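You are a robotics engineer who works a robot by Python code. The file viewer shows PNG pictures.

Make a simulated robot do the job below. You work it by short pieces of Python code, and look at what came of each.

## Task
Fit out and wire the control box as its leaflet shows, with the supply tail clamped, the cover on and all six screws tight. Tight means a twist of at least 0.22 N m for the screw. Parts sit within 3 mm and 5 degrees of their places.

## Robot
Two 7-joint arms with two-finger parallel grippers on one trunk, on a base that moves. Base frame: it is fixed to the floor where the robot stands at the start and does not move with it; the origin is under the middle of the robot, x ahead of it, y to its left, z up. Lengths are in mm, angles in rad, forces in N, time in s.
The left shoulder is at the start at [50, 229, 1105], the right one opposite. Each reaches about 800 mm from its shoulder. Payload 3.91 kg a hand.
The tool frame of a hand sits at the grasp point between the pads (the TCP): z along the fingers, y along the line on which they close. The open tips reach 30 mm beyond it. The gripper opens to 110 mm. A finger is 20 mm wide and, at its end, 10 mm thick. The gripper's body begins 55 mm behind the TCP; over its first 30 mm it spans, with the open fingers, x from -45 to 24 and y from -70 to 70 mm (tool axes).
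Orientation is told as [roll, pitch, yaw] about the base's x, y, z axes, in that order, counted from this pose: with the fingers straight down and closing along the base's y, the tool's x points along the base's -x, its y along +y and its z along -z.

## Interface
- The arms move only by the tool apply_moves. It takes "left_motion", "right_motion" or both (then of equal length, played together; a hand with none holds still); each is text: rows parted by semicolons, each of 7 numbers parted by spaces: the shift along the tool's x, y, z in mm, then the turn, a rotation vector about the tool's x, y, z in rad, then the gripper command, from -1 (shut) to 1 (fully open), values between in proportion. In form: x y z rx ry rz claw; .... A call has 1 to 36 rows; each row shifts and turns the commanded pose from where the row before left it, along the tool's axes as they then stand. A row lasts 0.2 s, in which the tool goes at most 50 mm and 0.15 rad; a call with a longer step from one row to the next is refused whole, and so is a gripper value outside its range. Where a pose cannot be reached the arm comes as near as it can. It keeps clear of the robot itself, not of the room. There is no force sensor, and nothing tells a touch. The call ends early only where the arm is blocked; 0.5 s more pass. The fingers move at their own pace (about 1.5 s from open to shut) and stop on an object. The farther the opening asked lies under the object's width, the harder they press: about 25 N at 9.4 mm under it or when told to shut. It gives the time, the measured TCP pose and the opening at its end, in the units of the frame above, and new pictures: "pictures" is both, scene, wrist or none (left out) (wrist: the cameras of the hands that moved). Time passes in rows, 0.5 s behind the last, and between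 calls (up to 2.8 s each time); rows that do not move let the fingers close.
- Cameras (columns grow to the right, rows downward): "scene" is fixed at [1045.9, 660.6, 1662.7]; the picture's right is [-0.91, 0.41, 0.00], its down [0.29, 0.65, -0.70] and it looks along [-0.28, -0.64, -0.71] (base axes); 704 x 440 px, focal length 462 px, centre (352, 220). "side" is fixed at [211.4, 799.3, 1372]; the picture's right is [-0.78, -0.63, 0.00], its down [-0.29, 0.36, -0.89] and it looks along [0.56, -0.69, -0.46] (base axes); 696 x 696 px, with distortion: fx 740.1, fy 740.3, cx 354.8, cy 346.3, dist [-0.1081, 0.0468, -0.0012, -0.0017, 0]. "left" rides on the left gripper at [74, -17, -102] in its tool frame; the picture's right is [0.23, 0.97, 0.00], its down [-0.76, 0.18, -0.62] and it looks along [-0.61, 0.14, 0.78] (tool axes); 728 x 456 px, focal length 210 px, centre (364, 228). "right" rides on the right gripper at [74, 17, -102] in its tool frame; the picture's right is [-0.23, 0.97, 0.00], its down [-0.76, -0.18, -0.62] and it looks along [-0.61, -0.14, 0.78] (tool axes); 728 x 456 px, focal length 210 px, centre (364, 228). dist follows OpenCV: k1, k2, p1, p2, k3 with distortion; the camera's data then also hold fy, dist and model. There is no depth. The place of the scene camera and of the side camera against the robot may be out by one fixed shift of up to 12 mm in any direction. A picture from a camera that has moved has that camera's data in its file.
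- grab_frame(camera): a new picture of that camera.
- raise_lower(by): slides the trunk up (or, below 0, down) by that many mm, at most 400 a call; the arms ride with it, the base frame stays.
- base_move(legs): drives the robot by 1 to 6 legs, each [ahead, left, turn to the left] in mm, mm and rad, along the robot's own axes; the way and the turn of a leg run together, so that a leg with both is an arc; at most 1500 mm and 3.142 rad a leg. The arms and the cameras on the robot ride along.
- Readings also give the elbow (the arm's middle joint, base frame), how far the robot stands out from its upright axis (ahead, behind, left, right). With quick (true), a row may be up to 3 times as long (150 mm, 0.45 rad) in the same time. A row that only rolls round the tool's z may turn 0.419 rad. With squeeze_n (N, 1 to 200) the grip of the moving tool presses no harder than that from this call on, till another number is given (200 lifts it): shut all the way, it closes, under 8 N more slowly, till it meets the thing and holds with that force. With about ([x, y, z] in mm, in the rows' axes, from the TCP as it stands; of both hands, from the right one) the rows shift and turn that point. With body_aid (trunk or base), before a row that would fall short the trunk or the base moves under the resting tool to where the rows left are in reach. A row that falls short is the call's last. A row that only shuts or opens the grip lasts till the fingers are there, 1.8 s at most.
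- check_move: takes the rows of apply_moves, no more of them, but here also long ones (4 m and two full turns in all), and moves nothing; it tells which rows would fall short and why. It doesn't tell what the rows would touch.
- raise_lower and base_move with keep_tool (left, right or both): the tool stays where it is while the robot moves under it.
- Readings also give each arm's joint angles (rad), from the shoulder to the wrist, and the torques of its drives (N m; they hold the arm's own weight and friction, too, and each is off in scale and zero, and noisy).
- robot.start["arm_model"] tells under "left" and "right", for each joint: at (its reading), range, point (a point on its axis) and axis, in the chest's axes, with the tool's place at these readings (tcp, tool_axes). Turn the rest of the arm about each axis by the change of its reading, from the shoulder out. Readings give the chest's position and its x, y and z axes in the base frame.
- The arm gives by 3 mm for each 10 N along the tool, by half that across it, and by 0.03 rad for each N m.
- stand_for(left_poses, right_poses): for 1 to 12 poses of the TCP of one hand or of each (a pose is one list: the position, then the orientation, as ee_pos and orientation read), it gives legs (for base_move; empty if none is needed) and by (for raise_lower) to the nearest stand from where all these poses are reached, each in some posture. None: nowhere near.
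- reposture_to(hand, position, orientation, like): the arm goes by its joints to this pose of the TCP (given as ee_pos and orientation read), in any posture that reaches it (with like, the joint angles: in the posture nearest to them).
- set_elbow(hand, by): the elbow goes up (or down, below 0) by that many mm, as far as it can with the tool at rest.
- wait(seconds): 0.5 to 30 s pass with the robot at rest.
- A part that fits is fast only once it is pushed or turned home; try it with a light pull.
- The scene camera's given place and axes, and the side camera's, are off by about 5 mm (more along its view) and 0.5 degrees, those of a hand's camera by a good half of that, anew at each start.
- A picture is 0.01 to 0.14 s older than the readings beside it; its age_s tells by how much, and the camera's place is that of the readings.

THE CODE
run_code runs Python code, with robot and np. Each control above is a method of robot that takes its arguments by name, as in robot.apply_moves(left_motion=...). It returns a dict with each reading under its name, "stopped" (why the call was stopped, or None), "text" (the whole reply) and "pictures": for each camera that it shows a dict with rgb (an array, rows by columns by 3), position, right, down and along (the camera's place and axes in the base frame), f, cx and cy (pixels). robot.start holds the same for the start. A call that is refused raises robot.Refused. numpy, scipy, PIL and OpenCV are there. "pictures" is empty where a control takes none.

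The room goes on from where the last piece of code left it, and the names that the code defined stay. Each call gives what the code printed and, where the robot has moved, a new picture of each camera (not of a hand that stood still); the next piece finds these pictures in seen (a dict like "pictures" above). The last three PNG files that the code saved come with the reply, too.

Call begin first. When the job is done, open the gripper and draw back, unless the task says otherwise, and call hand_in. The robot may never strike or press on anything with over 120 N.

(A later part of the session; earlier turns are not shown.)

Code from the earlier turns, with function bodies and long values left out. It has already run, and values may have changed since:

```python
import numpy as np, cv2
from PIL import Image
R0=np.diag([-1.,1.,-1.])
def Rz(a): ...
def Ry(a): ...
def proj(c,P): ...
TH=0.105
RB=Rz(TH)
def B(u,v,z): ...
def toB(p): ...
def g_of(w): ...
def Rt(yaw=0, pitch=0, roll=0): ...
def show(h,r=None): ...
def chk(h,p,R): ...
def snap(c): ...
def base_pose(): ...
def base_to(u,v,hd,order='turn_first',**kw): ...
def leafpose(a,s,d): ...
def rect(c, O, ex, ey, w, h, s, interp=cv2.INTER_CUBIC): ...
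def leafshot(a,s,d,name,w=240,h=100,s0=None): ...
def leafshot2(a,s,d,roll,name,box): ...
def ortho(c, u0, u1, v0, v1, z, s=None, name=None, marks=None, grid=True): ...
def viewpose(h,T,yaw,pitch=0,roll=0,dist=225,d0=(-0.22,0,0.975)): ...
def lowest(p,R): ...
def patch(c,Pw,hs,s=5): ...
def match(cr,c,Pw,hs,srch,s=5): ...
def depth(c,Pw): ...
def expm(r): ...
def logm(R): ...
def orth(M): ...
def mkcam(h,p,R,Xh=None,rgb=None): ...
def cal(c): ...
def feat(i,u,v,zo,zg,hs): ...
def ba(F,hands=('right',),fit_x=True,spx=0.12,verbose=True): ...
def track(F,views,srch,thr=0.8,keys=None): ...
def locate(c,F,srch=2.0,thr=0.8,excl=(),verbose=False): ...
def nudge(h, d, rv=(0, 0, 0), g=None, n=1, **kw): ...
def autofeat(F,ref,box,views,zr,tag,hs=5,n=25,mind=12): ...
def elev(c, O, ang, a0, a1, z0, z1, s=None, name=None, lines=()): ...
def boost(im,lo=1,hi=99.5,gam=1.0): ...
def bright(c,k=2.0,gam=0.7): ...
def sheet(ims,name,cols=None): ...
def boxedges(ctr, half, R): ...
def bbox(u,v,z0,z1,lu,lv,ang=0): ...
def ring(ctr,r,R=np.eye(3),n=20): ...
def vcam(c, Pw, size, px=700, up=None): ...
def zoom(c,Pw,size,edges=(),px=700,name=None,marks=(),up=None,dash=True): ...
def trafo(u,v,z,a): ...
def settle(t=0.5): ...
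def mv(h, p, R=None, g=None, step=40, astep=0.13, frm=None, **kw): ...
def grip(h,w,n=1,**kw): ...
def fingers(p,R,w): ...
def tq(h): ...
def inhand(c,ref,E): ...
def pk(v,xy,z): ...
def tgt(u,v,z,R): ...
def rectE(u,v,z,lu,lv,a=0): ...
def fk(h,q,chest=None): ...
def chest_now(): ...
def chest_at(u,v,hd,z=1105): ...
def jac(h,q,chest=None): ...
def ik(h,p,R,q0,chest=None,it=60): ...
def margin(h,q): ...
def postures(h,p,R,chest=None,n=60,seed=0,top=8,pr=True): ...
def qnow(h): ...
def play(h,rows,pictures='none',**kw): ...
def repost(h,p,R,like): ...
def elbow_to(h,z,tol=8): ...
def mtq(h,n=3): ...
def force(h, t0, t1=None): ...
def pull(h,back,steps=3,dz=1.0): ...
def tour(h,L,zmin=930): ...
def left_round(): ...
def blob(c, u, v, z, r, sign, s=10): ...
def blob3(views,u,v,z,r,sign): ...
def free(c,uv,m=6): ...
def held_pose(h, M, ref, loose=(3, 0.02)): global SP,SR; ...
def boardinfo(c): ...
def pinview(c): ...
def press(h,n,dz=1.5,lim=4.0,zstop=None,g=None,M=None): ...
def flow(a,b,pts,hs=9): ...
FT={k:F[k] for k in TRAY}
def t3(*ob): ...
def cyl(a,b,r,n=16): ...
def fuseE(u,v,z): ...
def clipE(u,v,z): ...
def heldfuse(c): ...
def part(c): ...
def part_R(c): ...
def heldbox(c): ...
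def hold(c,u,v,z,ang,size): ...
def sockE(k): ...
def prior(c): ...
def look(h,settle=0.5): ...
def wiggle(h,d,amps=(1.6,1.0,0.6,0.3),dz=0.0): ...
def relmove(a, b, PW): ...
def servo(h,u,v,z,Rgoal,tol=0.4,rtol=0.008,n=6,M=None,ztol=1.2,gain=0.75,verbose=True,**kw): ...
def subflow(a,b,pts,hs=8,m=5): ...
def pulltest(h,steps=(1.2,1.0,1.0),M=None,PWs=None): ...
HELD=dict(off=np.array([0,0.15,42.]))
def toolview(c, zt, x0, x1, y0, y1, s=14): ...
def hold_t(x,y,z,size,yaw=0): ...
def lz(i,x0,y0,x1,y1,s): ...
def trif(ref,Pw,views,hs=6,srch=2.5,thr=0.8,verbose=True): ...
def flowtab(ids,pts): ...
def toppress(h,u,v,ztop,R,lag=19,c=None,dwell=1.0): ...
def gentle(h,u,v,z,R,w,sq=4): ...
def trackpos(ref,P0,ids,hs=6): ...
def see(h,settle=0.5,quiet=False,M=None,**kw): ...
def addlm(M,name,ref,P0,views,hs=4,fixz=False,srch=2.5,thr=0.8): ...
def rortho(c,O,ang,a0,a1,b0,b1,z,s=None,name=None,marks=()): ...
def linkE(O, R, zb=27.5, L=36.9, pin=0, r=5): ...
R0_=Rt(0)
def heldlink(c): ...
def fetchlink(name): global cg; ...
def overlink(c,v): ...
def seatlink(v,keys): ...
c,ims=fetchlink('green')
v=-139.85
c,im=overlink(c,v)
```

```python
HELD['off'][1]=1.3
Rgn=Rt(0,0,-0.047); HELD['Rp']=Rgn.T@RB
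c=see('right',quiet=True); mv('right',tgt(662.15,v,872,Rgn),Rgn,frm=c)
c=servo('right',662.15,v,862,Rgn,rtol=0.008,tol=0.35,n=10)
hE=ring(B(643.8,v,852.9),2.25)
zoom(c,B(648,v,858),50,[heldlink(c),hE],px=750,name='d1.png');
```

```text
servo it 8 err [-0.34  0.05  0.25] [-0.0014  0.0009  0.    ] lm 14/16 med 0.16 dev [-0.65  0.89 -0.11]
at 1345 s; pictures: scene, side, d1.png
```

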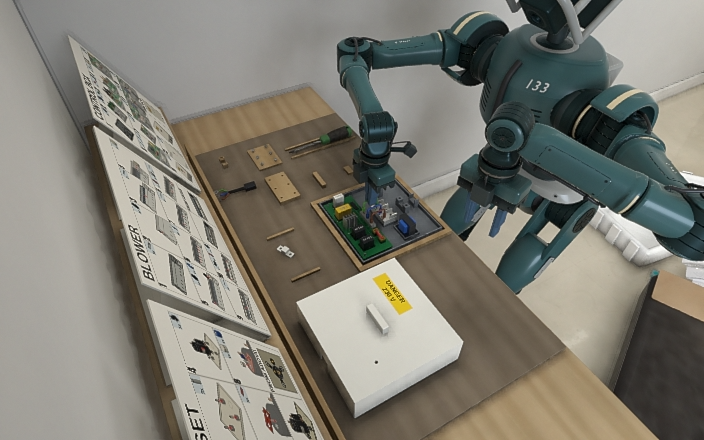

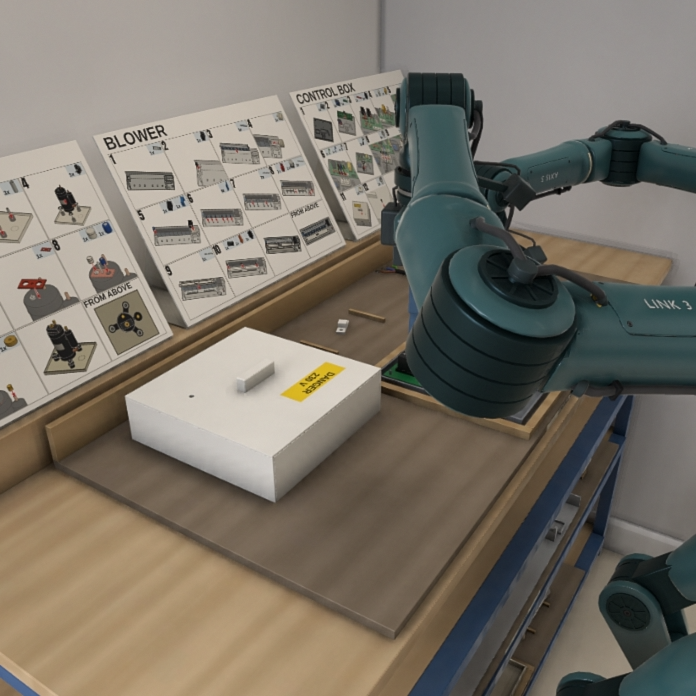

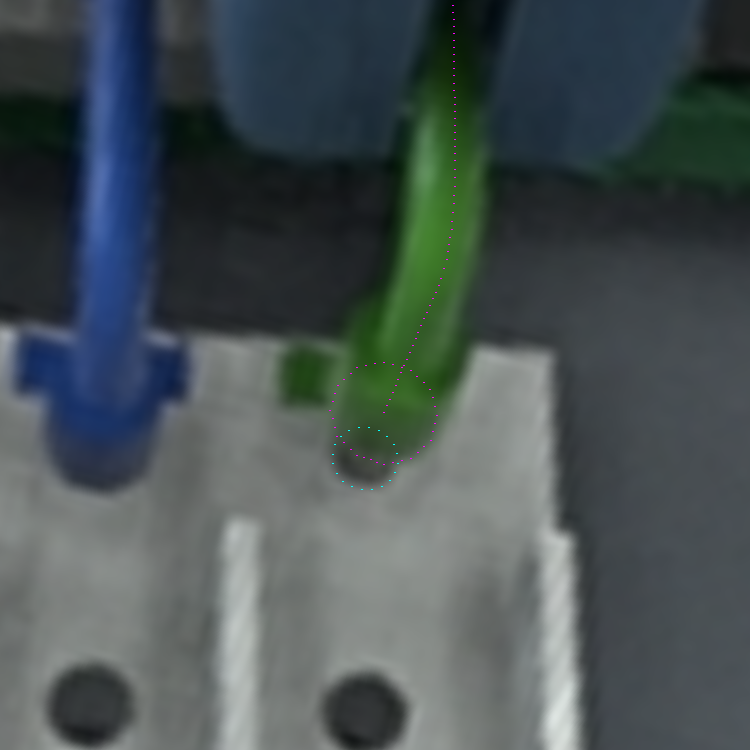

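```python
c,ims=seatlink(-139.85,('k3','p_h3')); sheet(ims,'e1.png')
```

```text
cmd -1.3 lag 0.2 part [ 661.59 -139.45  860.61] ori [-0.045 -0.002 -0.   ] F [-0.5 -0.5  0.3] w 2.9
cmd -2.6 lag -0.6 part [ 661.59 -139.48  858.58] ori [-0.046 -0.002 -0.   ] F [ 0.6  0.5 -0.2] w 2.9
cmd -3.9 lag 0.8 part [ 661.61 -139.48  858.65] ori [-0.046 -0.002 -0.001] F [0.  0.2 0.1] w 2.9
cmd -5.2 lag 0.1 part [ 661.61 -139.51  856.65] ori [-0.047 -0.001 -0.001] F [ 0.4  0.  -0.2] w 2.9
cmd -6.5 lag -0.2 part [ 662.12 -139.65  855.07] ori [-0.046 -0.001 -0.   ] F [ 0.1 -0.9  0.3] w 2.9
cmd -7.8 lag 0.2 part [ 662.07 -139.62  854.12] ori [-0.047 -0.001 -0.   ] F [ 1.   1.  -0.3] w 2.9
cmd -9.1 lag 0.4 part [ 662.11 -139.66  853.03] ori [-0.046 -0.003 -0.   ] F [0.5 0.5 2.1] w 2.9
cmd -10.4 lag 1.7 part [ 662.12 -139.71  853.06] ori [-0.047 -0.003 -0.   ] F [ 0.2 -0.3  4.1] w 2.9
cmd -11.7 lag 3.0 part [ 662.13 -139.7   853.05] ori [-0.047 -0.003 -0.   ] F [-0.4 -0.9  6.5] w 2.9
view 701 tcp [ 661.82 -138.66  903.77] ori [-0.0468 -0.0022 -0.0002] w 7.4 lm 13/14 med 0.27 dev [ 0.22  0.71 -0.22]
  pressed: tip-31.8 at [ 661.98 -138.96  880.96] F [-4.5 -4.8 26.8]
view 706 tcp [ 660.9  -159.75  934.4 ] ori [ 0.0018  0.0045 -1.5715] w 60.2 lm 12/12 med 0.14 dev [-0.54  0.69  0.04]
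at 1369 s; pictures: scene, right, side, e1.png
```

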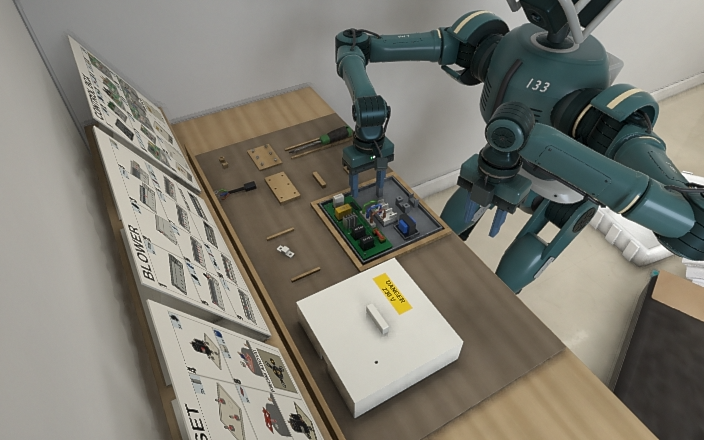

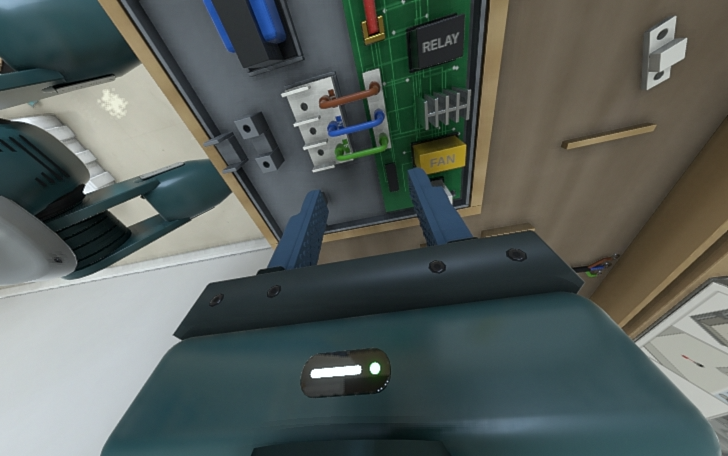

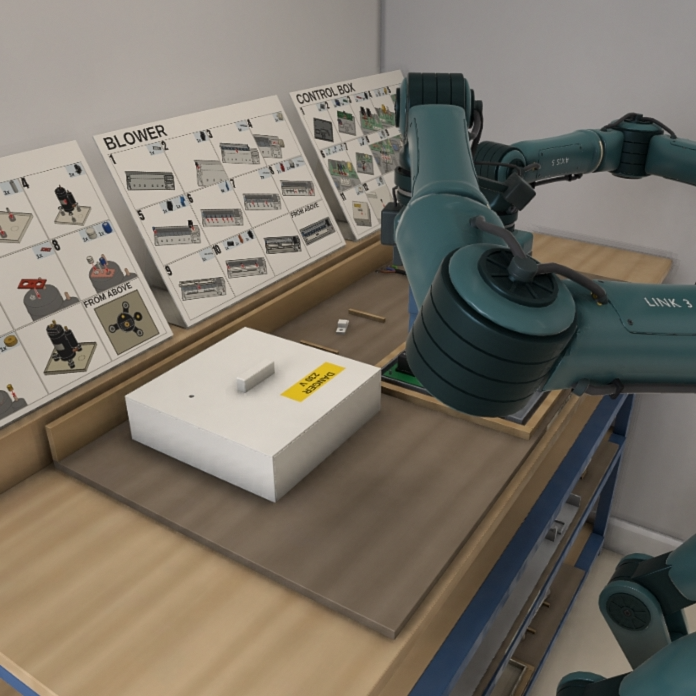

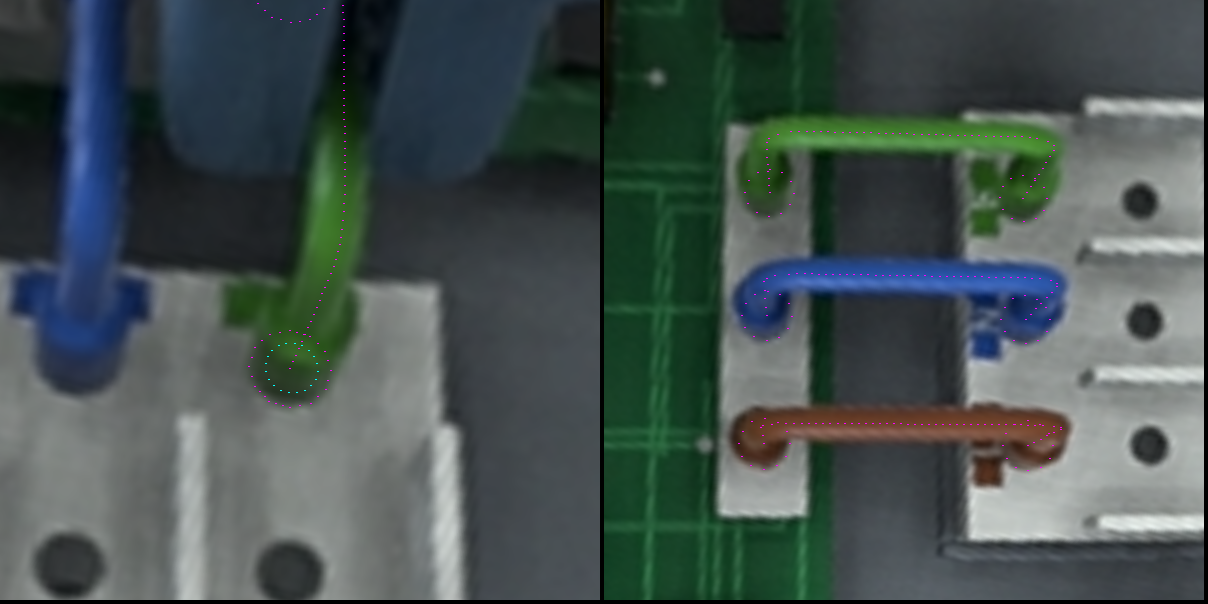

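```python
NV=[]
for p_,R_ in [((575,-150,935),Rt(-np.pi/2)),((610,-125,935),Rt(0)),((555,-125,935),Rt(-2.8))]:
    t=chk('right',B(*p_),R_)['text']; print(t[:100])
    if 'every row' in t:
        mv('right',B(*p_),R_); NV.append(see('right'))
sheet([zoom(bright(x,1.6),B(562,-122,850),90,px=640) for x in NV],'e1.png',cols=3)
sheet([ortho(bright(x,1.6),525,600,-155,-90,859,s=9) for x in NV],'e2.png',cols=3)
```

```text
every row is in reach
view 707 tcp [ 574.66 -150.53  934.87] ori [ 0.0009 -0.0019 -1.5705] w 60.2 lm 15/16 med 0.18 dev [-1.23  0.33 -0.49]
every row is in reach
view 708 tcp [ 609.29 -125.23  934.  ] ori [-0.0001  0.0049  0.0001] w 60.2 lm 10/10 med 0.16 dev [-0.14  1.12 -1.21]
every row is in reach
view 709 tcp [ 552.55 -123.73  935.17] ori [ 0.001   0.0006 -2.7933] w 60.2 lm 6/6 med 0.29 dev [-0.93  0.69 -0.7 ]
at 1381 s; pictures: scene, right, side, e1.png, e2.png
```

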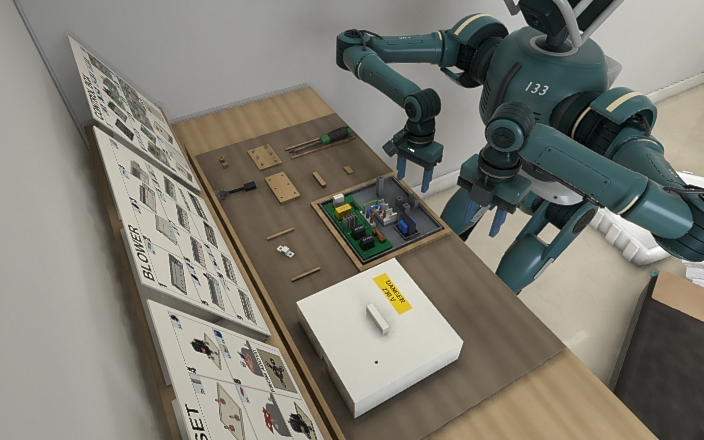

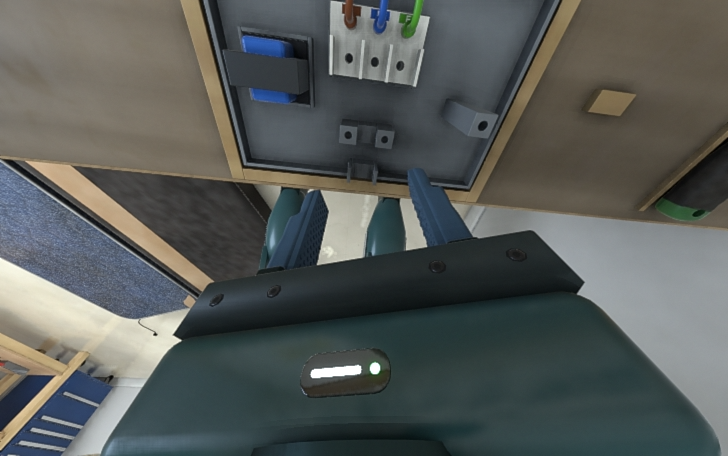

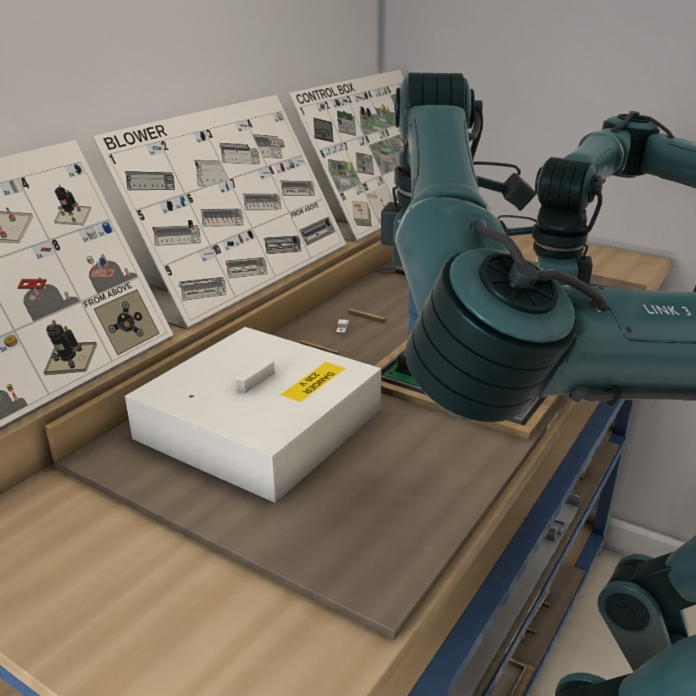

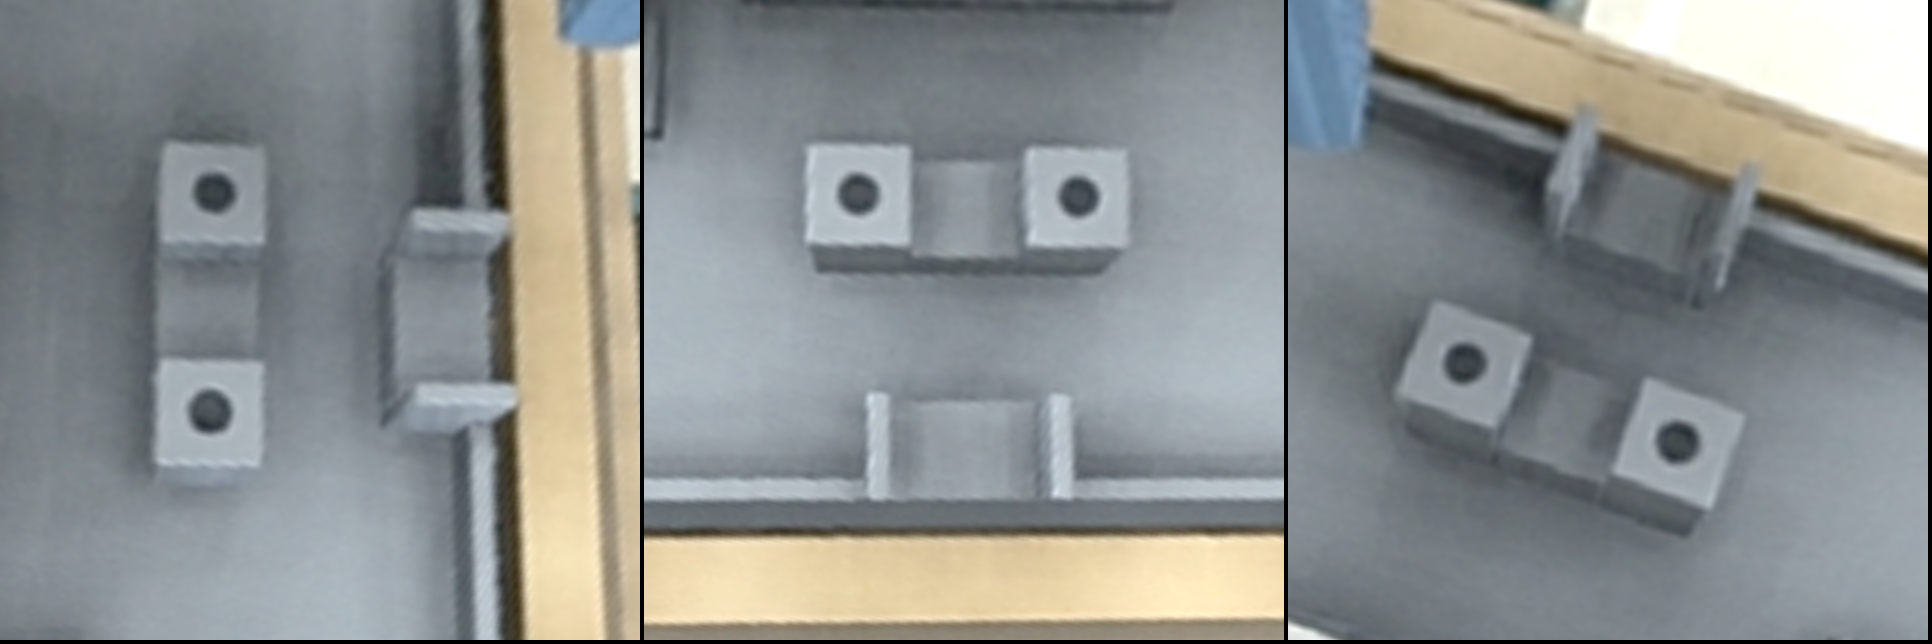

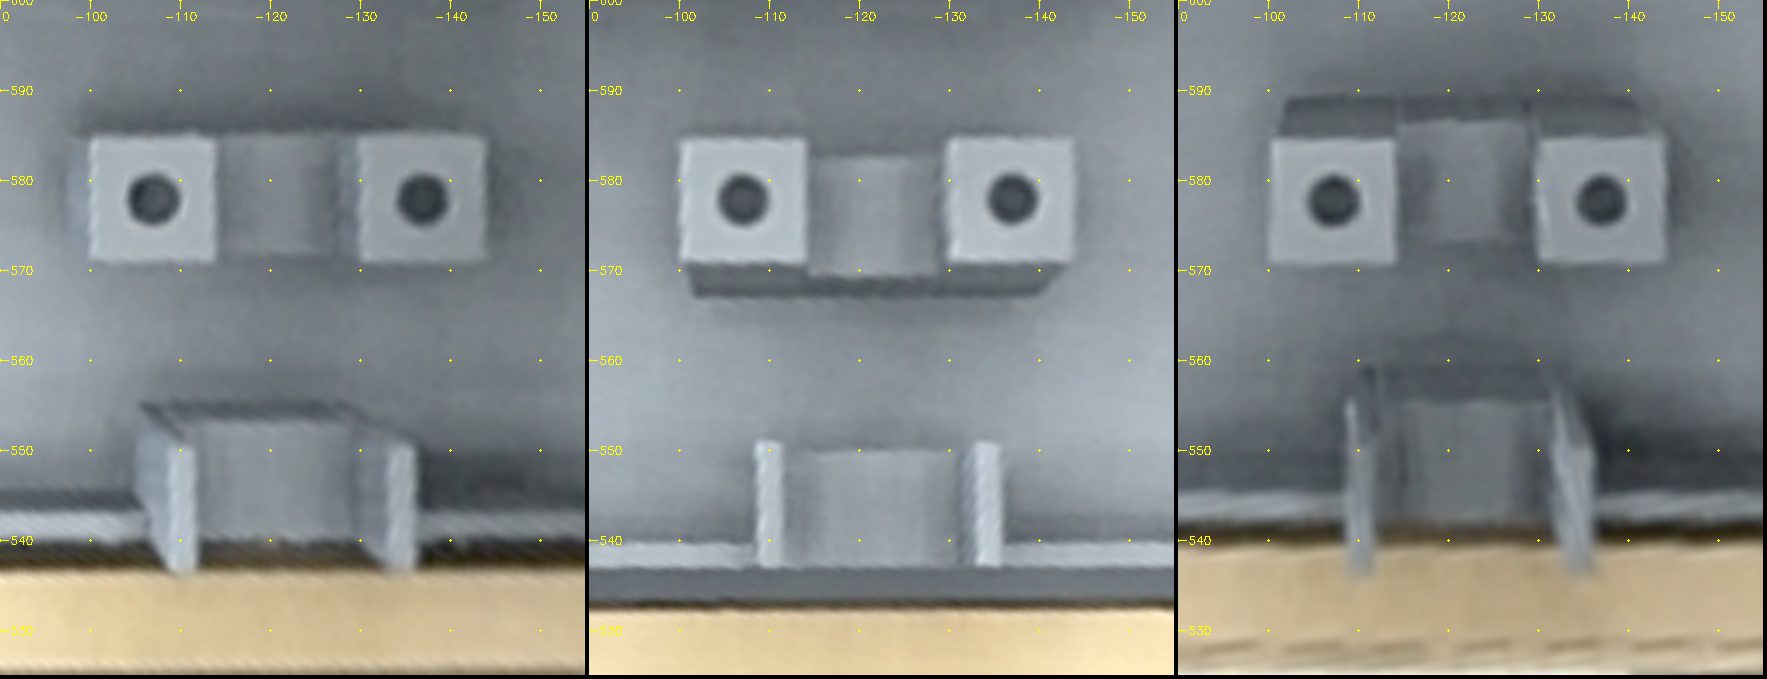

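```python
mv('right',B(620,-200,975),Rt(-1.4)); mv('right',B(760,-350,975),Rt(-0.2,0.1))
for pit in (0,0.1,0.2,0.3,0.45):
    print(pit,chk('right',B(878,-388,875)+B(-np.sin(pit),0,np.cos(pit)-1)*25,Rt(0,pit))['text'][:160])
TV_=[]
for p_,R_ in [((880,-390,950),Rt(0,0.35)),((925,-390,950),Rt(0,0.6)),((900,-420,945),Rz(TH)@Ry(-0.5)@Rz(-np.pi/2)@R0)]:
    t=chk('right',B(*p_),R_)['text']; print(t[:100])
    if 'every row' in t:
        mv('right',B(*p_),R_); TV_.append(see('right',M={}))
sheet([zoom(bright(x,1.5),B(925,-392,840),140,px=640) for x in TV_],'e1.png',cols=3)
```

```text
0 right hand would fall short: row 4 (row 4: joint 7 at its end (1 is at the shoulder); short by 17.0 mm and 0.017 rad; no clear posture reaches the last pose fro
0.1 every row is in reach
0.2 every row is in reach
0.3 every row is in reach
0.45 every row is in reach
every row is in reach
view 710 tcp [ 878.95 -392.37  950.43] ori [-0.0069 -0.3452  0.0051] w 60.2 
every row is in reach
view 711 tcp [ 924.83 -388.77  950.21] ori [ 0.0057 -0.5963 -0.0021] w 60.2 
every row is in reach
view 712 tcp [ 897.29 -420.49  944.29] ori [ 0.5093  0.0001 -1.5772] w 60.2
at 1395 s; pictures: scene, right, side, e1.png
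```

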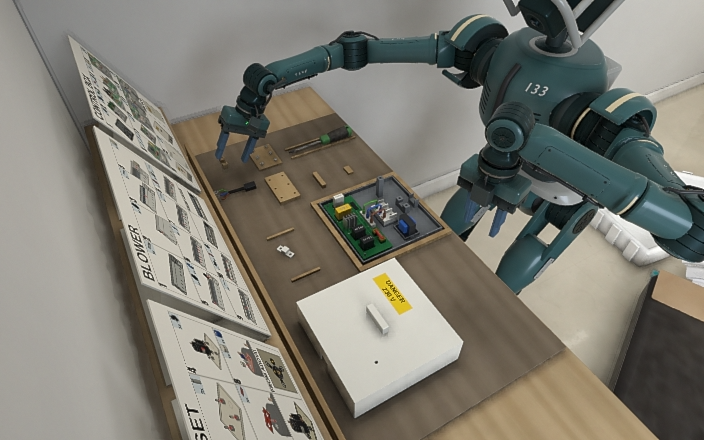

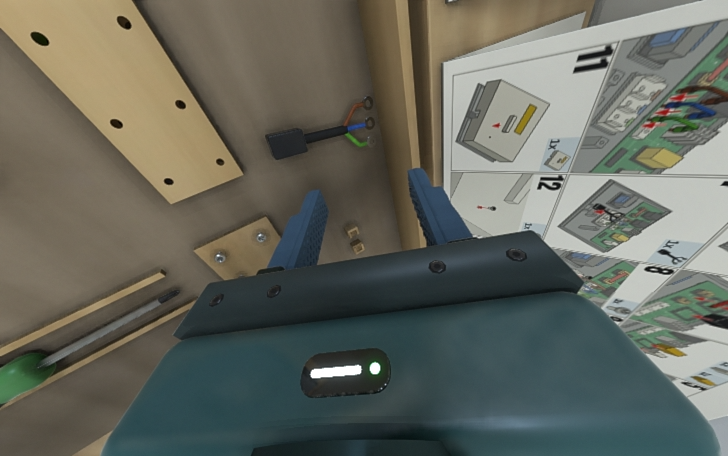

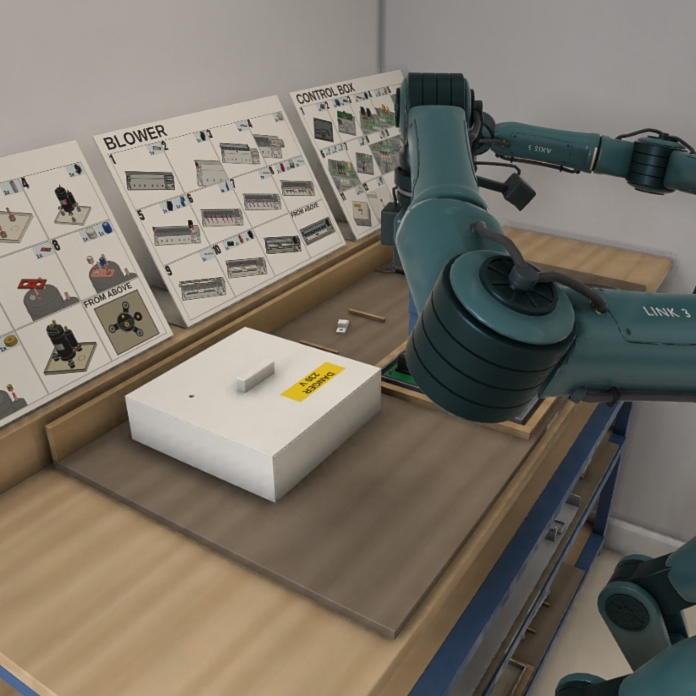

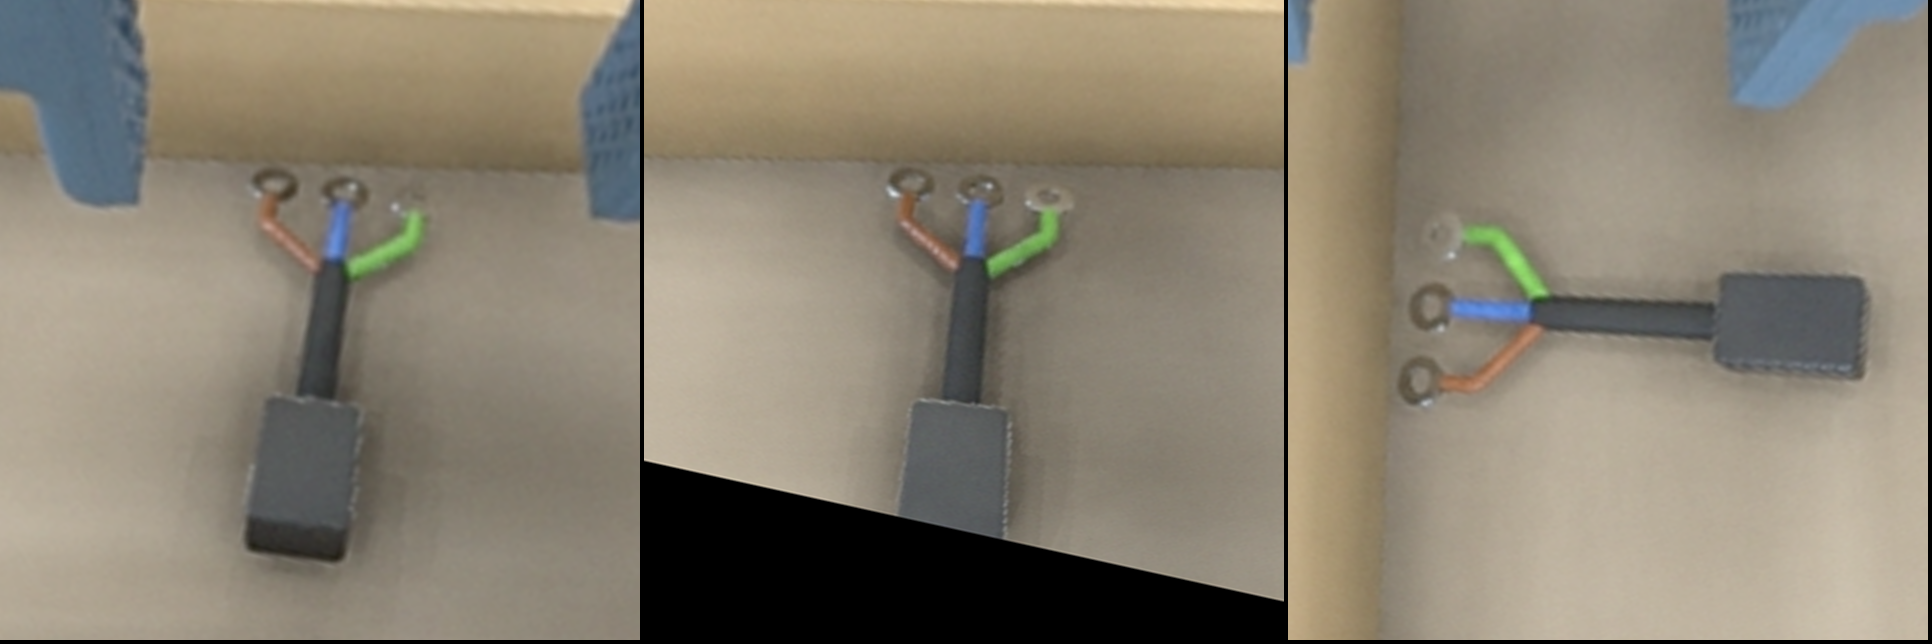

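```python
sheet([ortho(bright(x,1.6),860,985,-425,-360,z,s=7) for x,z in ((TV_[0],849),(TV_[2],849),(TV_[0],840),(TV_[2],840))],'e1.png',cols=4)
```

```text
at 1395 s; pictures: e1.png
```

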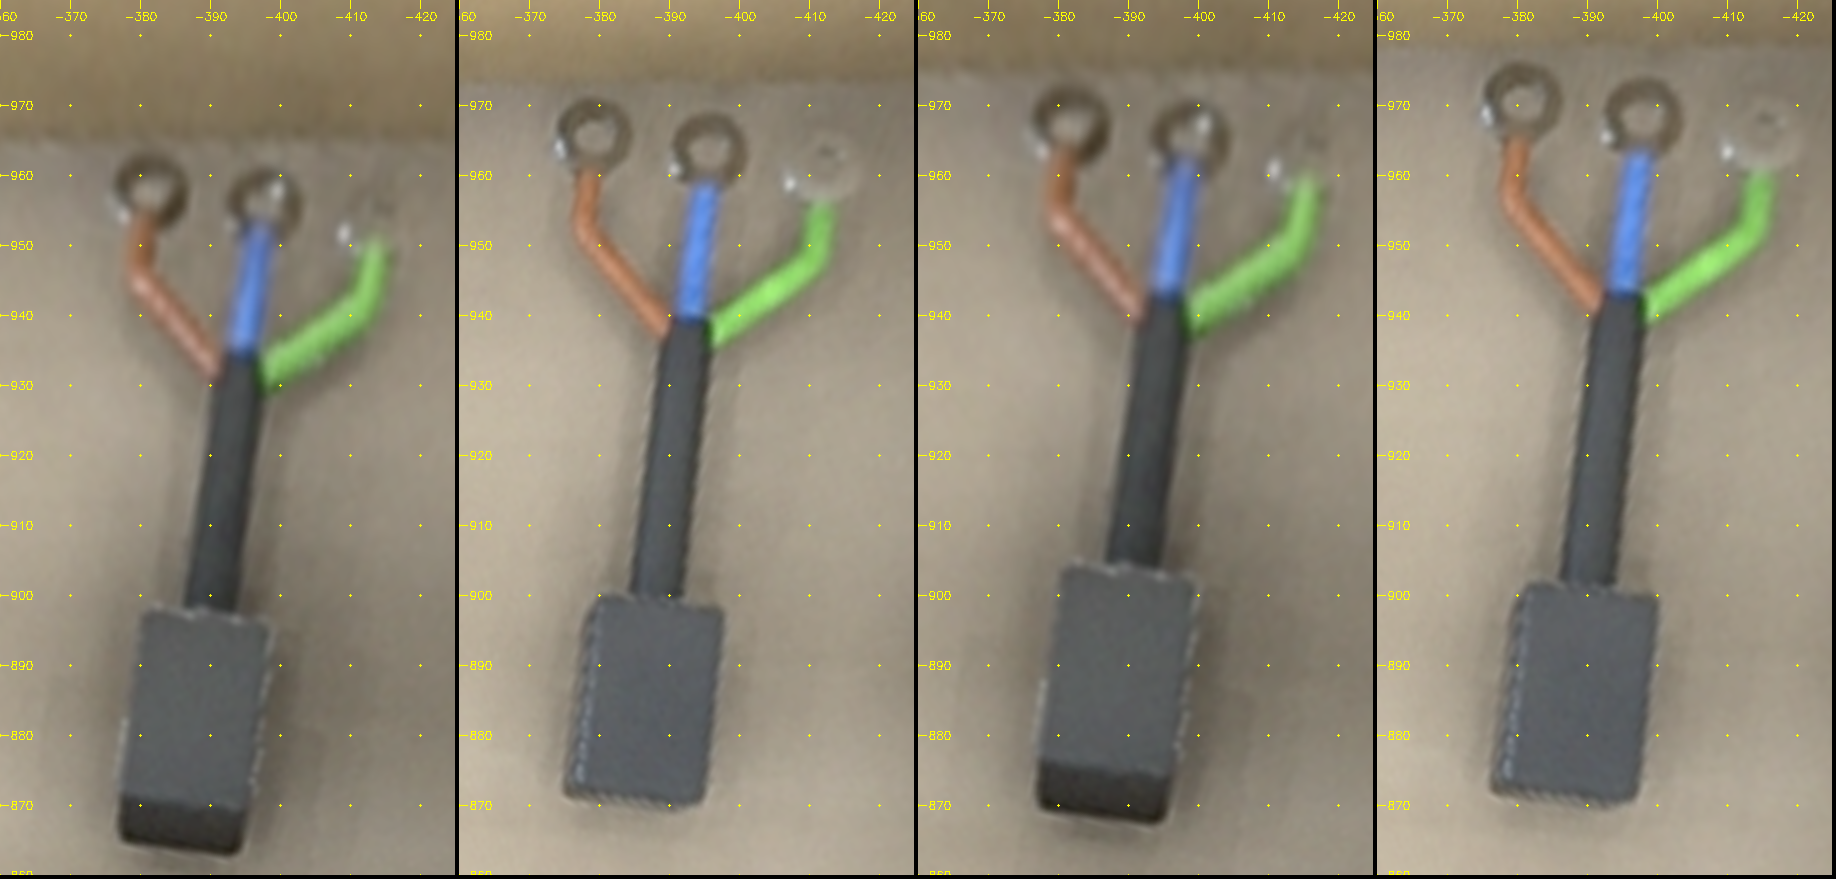

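```python
def Rl(yaw,lean,ldir=0):  # tool turned by yaw, then leaned toward bench direction ldir
    return Rz(TH+ldir)@Ry(-lean)@Rz(yaw-ldir)@R0
for p_,R_ in [((895,-430,905),Rl(-np.pi/2,0.4)),((880,-395,915),Rl(-2.4,0.3)),((860,-388,915),Rl(-np.pi-0.12,0.2)),((875,-375,915),Rl(-3.9,0.3))]:
    t=chk('right',B(*p_),R_)['text']; print(t[:200])
    if 'every row' in t:
        mv('right',B(*p_),R_); TV_.append(see('right',M={})); show('right')
sheet([zoom(bright(x,1.5),B(920,-392,838),130,px=640) for x in TV_[3:]],'e1.png',cols=2)
```

```text
every row is in reach
view 713 tcp [ 892.42 -431.42  903.76] ori [ 0.3958  0.0032 -1.5693] w 60.2 
right uvz [ 894.  -430.8  904. ] ori [ 0.396  0.003 -1.568] w 60.2 q [ 1.44  0.62 -1.34  0.86 -1.84  1.23 -1.33] el [ 521. -482. 1068.] t 1397.0 stop None
every row is in reach
view 714 tcp [ 880.37 -395.36  915.71] ori [ 0.2141  0.2143 -2.3741] w 60.2 
right uvz [ 881.8 -395.2  916. ] ori [ 0.214  0.215 -2.374] w 60.2 q [ 1.46  0.56 -1.32  0.88 -1.87  1.37 -0.43] el [ 531. -463. 1077.] t 1399.7 stop None
every row is in reach
view 715 tcp [ 857.79 -387.59  914.34] ori [-0.0267  0.1975  3.0225] w 60.2 
right uvz [ 858.2 -387.1  915. ] ori [-0.027  0.197  3.022] w 60.2 q [ 1.44  0.56 -1.26  0.92 -1.87  1.5   0.44] el [ 532. -467. 1073.] t 1402.6 stop None
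every row is in reach
view 716 tcp [ 874.84 -376.3   913.8 ] ori [-0.2133  0.2175  2.3572] w 60.2 
right uvz [ 875.8 -375.1  914.1] ori [-0.212  0.217  2.358] w 60.2 q [ 1.41  0.55 -1.22  0.95 -1.94  1.41  1.12] el [ 532. -463. 1062.] t 1405.0 stop None
at 1405 s; pictures: scene, right, side, e1.png
```

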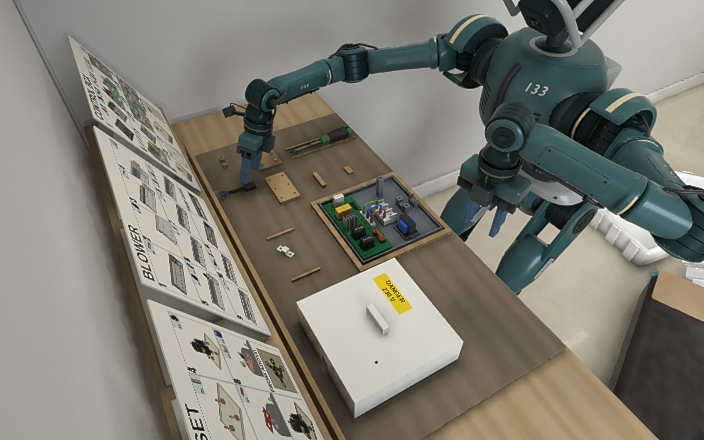

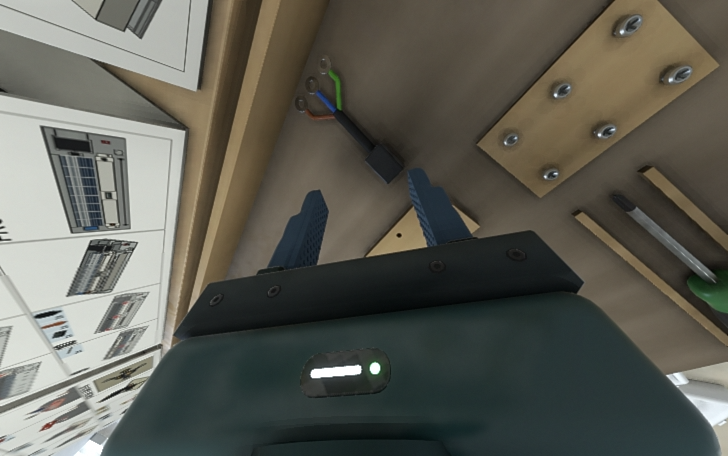

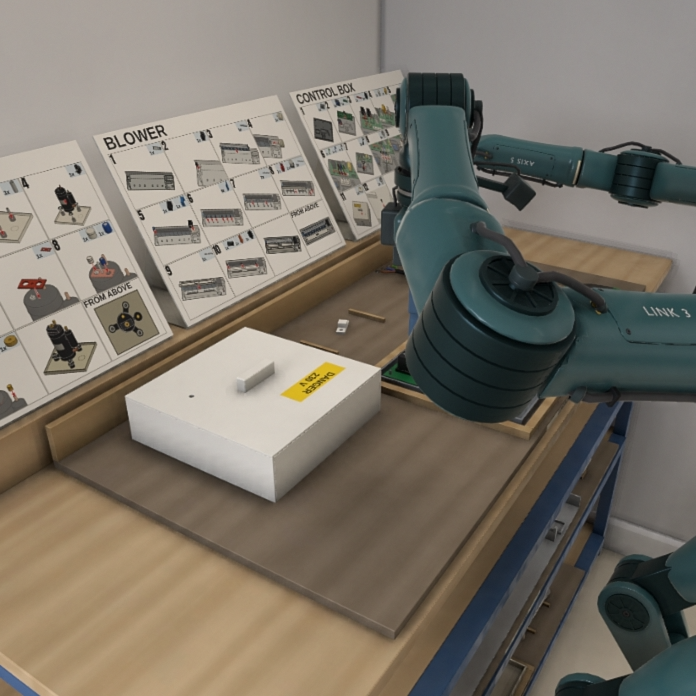

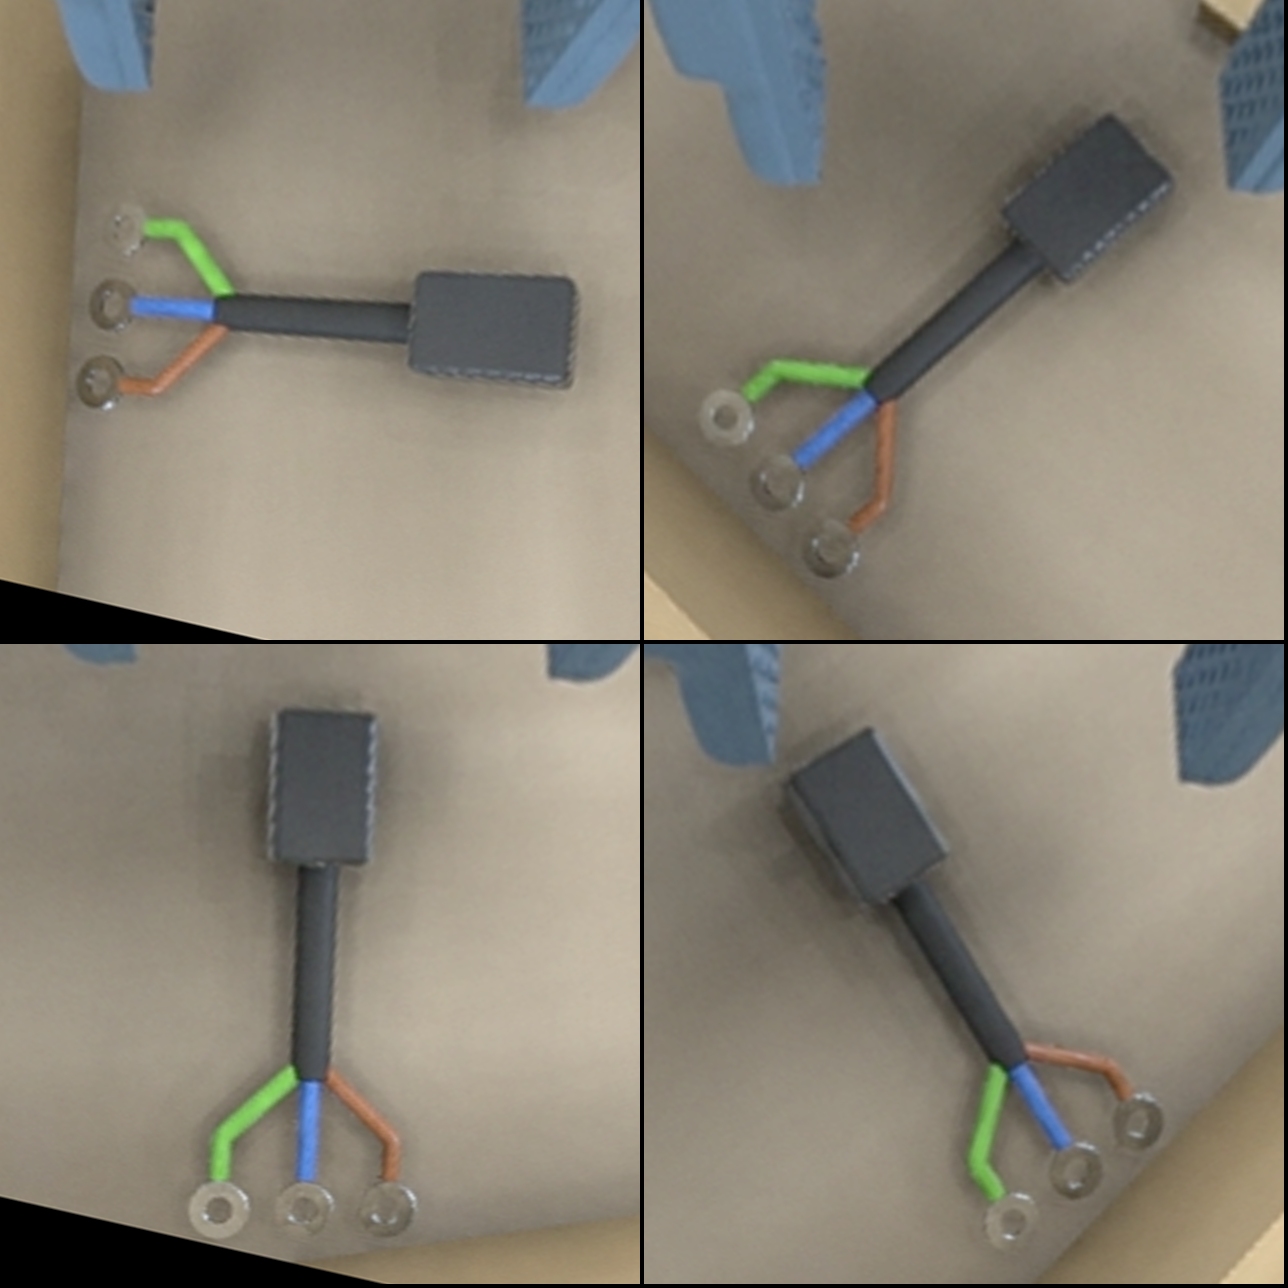

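```python
ids=[x['id'] for x in TV_]
c=cal(715); ortho(bright(c,1.6),780,985,-480,-290,836,s=5,name='e1.png')
FK={}
for k,(uu,vv) in dict(h1=(831.3,-382.9),h2=(831.3,-342.9),h3=(831.3,-302.9),h4=(794.5,-382.9),h5=(794.5,-342.9),h6=(794.5,-302.9)).items():
    for ref in (714,715,712,713):
        cc=cal(ref)
        if free(cc,proj(cc,B(uu,vv,843))[0],10): FK[k]=feat(ref,uu,vv,843,843,4.5); break
print(FK.keys())
rortho(bright(c,1.6),(900,-389.5),-0.12,-35,85,-30,30,838,s=9,name='e2.png');
```

```text
dict_keys(['h1', 'h2', 'h3', 'h4', 'h5', 'h6'])
at 1405 s; pictures: e1.png, e2.png
```

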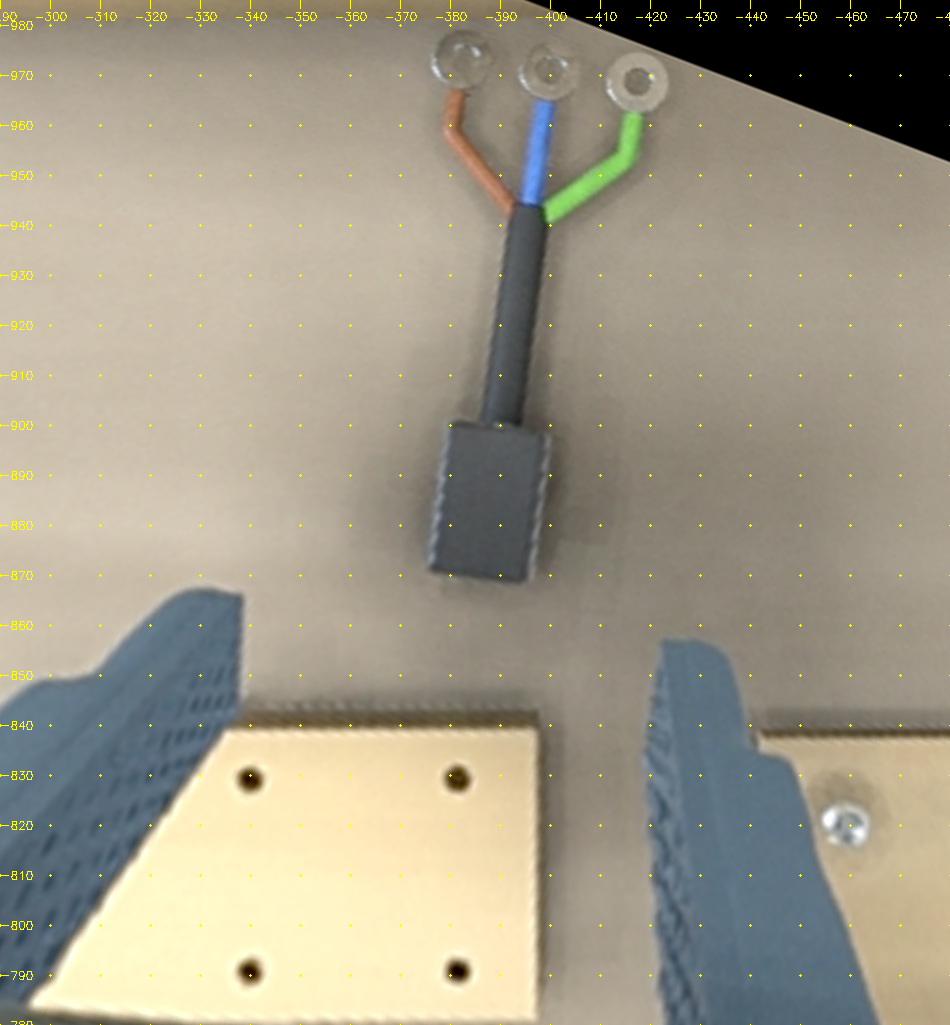

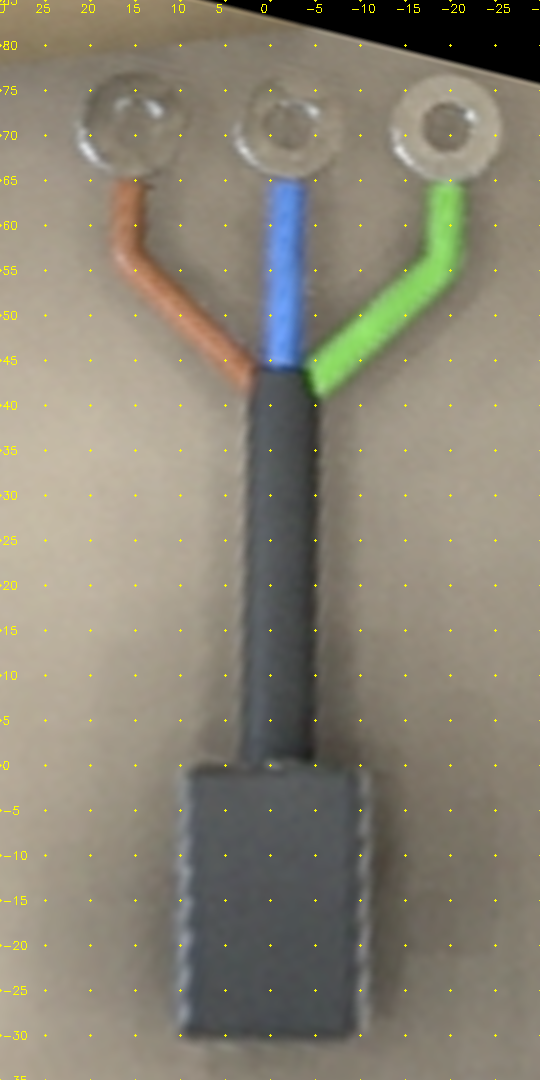

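```python
def loc2(O,ang,a,b): return (O[0]+a*np.cos(ang)-b*np.sin(ang),O[1]+a*np.sin(ang)+b*np.cos(ang))
O_=(900,-389.5)
for k,(a,b,zg,hs) in dict(bendL=(57,16,835,4),bendR=(56,-19.5,835,4),fork=(44,-1.7,837,4),blueend=(65,-2,834,3),grend=(65,-19.7,834,3),brend=(65,15.7,834,3),
                          rr=(-30,-9.8,849,3),rl=(-30,9.6,849,3),fl=(-0.5,9,846,3),fr=(-0.5,-10.4,846,3)).items():
    uu,vv=loc2(O_,-0.12,a,b); FK[k]=feat(715,uu,vv,838,zg,hs)
FK['sc1']=feat(715,820,-459,836,840,5)
track(FK,ids,4,0.75); print(ba(FK,fit_x=False))
track(FK,ids,2,0.85); print(ba(FK,fit_x=False))
for k,f in FK.items(): print(k,toB(f['P']).round(2),list(f['obs']))
```

```text
n 82 median px 0.119 90% 1.14 pose dev [0.51 0.64 0.83 0.26 0.54 0.52]
right t [  72.67   15.88 -102.5 ] rot mrad [-1.4  -4.21  1.24] sd [0. 0. 0. 0. 0. 0.]
left t [  72.32  -15.49 -102.5 ] rot mrad [-3.29 -2.22 -0.01] sd [0. 0. 0. 0. 0. 0.]
[('bendL', 715, 0.55), ('bendL', 710, 0.55), ('bendL', 711, 1.19), ('fork', 716, 0.52), ('blueend', 713, 0.74), ('grend', 711, 1.14), ('rl', 713, 4.72), ('fl', 715, 0.77), ('fl', 711, 8.96), ('fl', 714, 1.13), ('fr', 710, 2.03), ('fr', 711, 4.12), ('fr', 712, 3.72), ('fr', 713, 4.48), ('fr', 714, 2.67), ('fr', 716, 1.09), ('sc1', 712, 0.68)]
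n 65 median px 0.09 90% 0.396 pose dev [0.67 0.64 0.92 0.2  0.41 0.56]
right t [  72.67   15.88 -102.5 ] rot mrad [-1.4  -4.21  1.24] sd [0. 0. 0. 0. 0. 0.]
left t [  72.32  -15.49 -102.5 ] rot mrad [-3.29 -2.22 -0.01] sd [0. 0. 0. 0. 0. 0.]
[('bendL', 715, 0.52), ('grend', 711, 1.45), ('fl', 715, 0.65), ('fl', 712, 0.57), ('fl', 714, 1.26), ('fr', 716, 0.92)]
h1 [ 831.55 -382.87  842.8 ] [715, 710, 712, 713]
h2 [ 831.36 -342.6   842.97] [714, 710, 712, 713, 715, 716]
h3 [ 831.66 -302.92  843.88] [714, 712]
h4 [ 794.84 -382.89  842.92] [715, 712, 713]
h5 [ 794.42 -343.14  842.75] [712, 713]
h6 [ 795.19 -302.93  844.02] [714, 712]
bendL [ 959.63 -379.95  836.01] [715, 710, 712, 714, 716]
bendR [ 953.98 -415.55  836.22] [715, 710, 711, 712, 713, 714, 716]
fork [ 943.9  -396.26  837.8 ] [715, 710, 711, 712, 713, 714, 716]
blueend [ 965.06 -398.98  836.17] [715, 711, 714, 716]
grend [ 963.23 -416.74  835.35] [715, 711, 712, 714, 716]
brend [ 967.69 -380.99  834.47] [715]
rr [ 870.6  -396.42  844.76] [715, 712, 713, 714]
rl [ 873.19 -377.85  846.16] [715, 714, 716]
fl [ 901.13 -380.59  842.13] [715, 710, 711, 712, 713, 714, 716]
fr [ 898.86 -400.09  843.59] [715, 716]
sc1 [ 824.49 -456.75  845.03] [715, 716]
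at 1405 s; pictures: none, as the robot has not moved
```

```python
O_=(900,-390.3); aT=-0.135
sheet([rortho(bright(cal(i),1.6),O_,aT,35,82,-28,28,836,s=9) for i in (710,711,713,714,715,716)],'e1.png',cols=3)
sheet([rortho(bright(cal(i),2.6),O_,aT,-38,10,-20,20,845,s=10) for i in (710,712,713,714,715,716)],'e2.png',cols=3)
```

```text
at 1405 s; pictures: e1.png, e2.png
```

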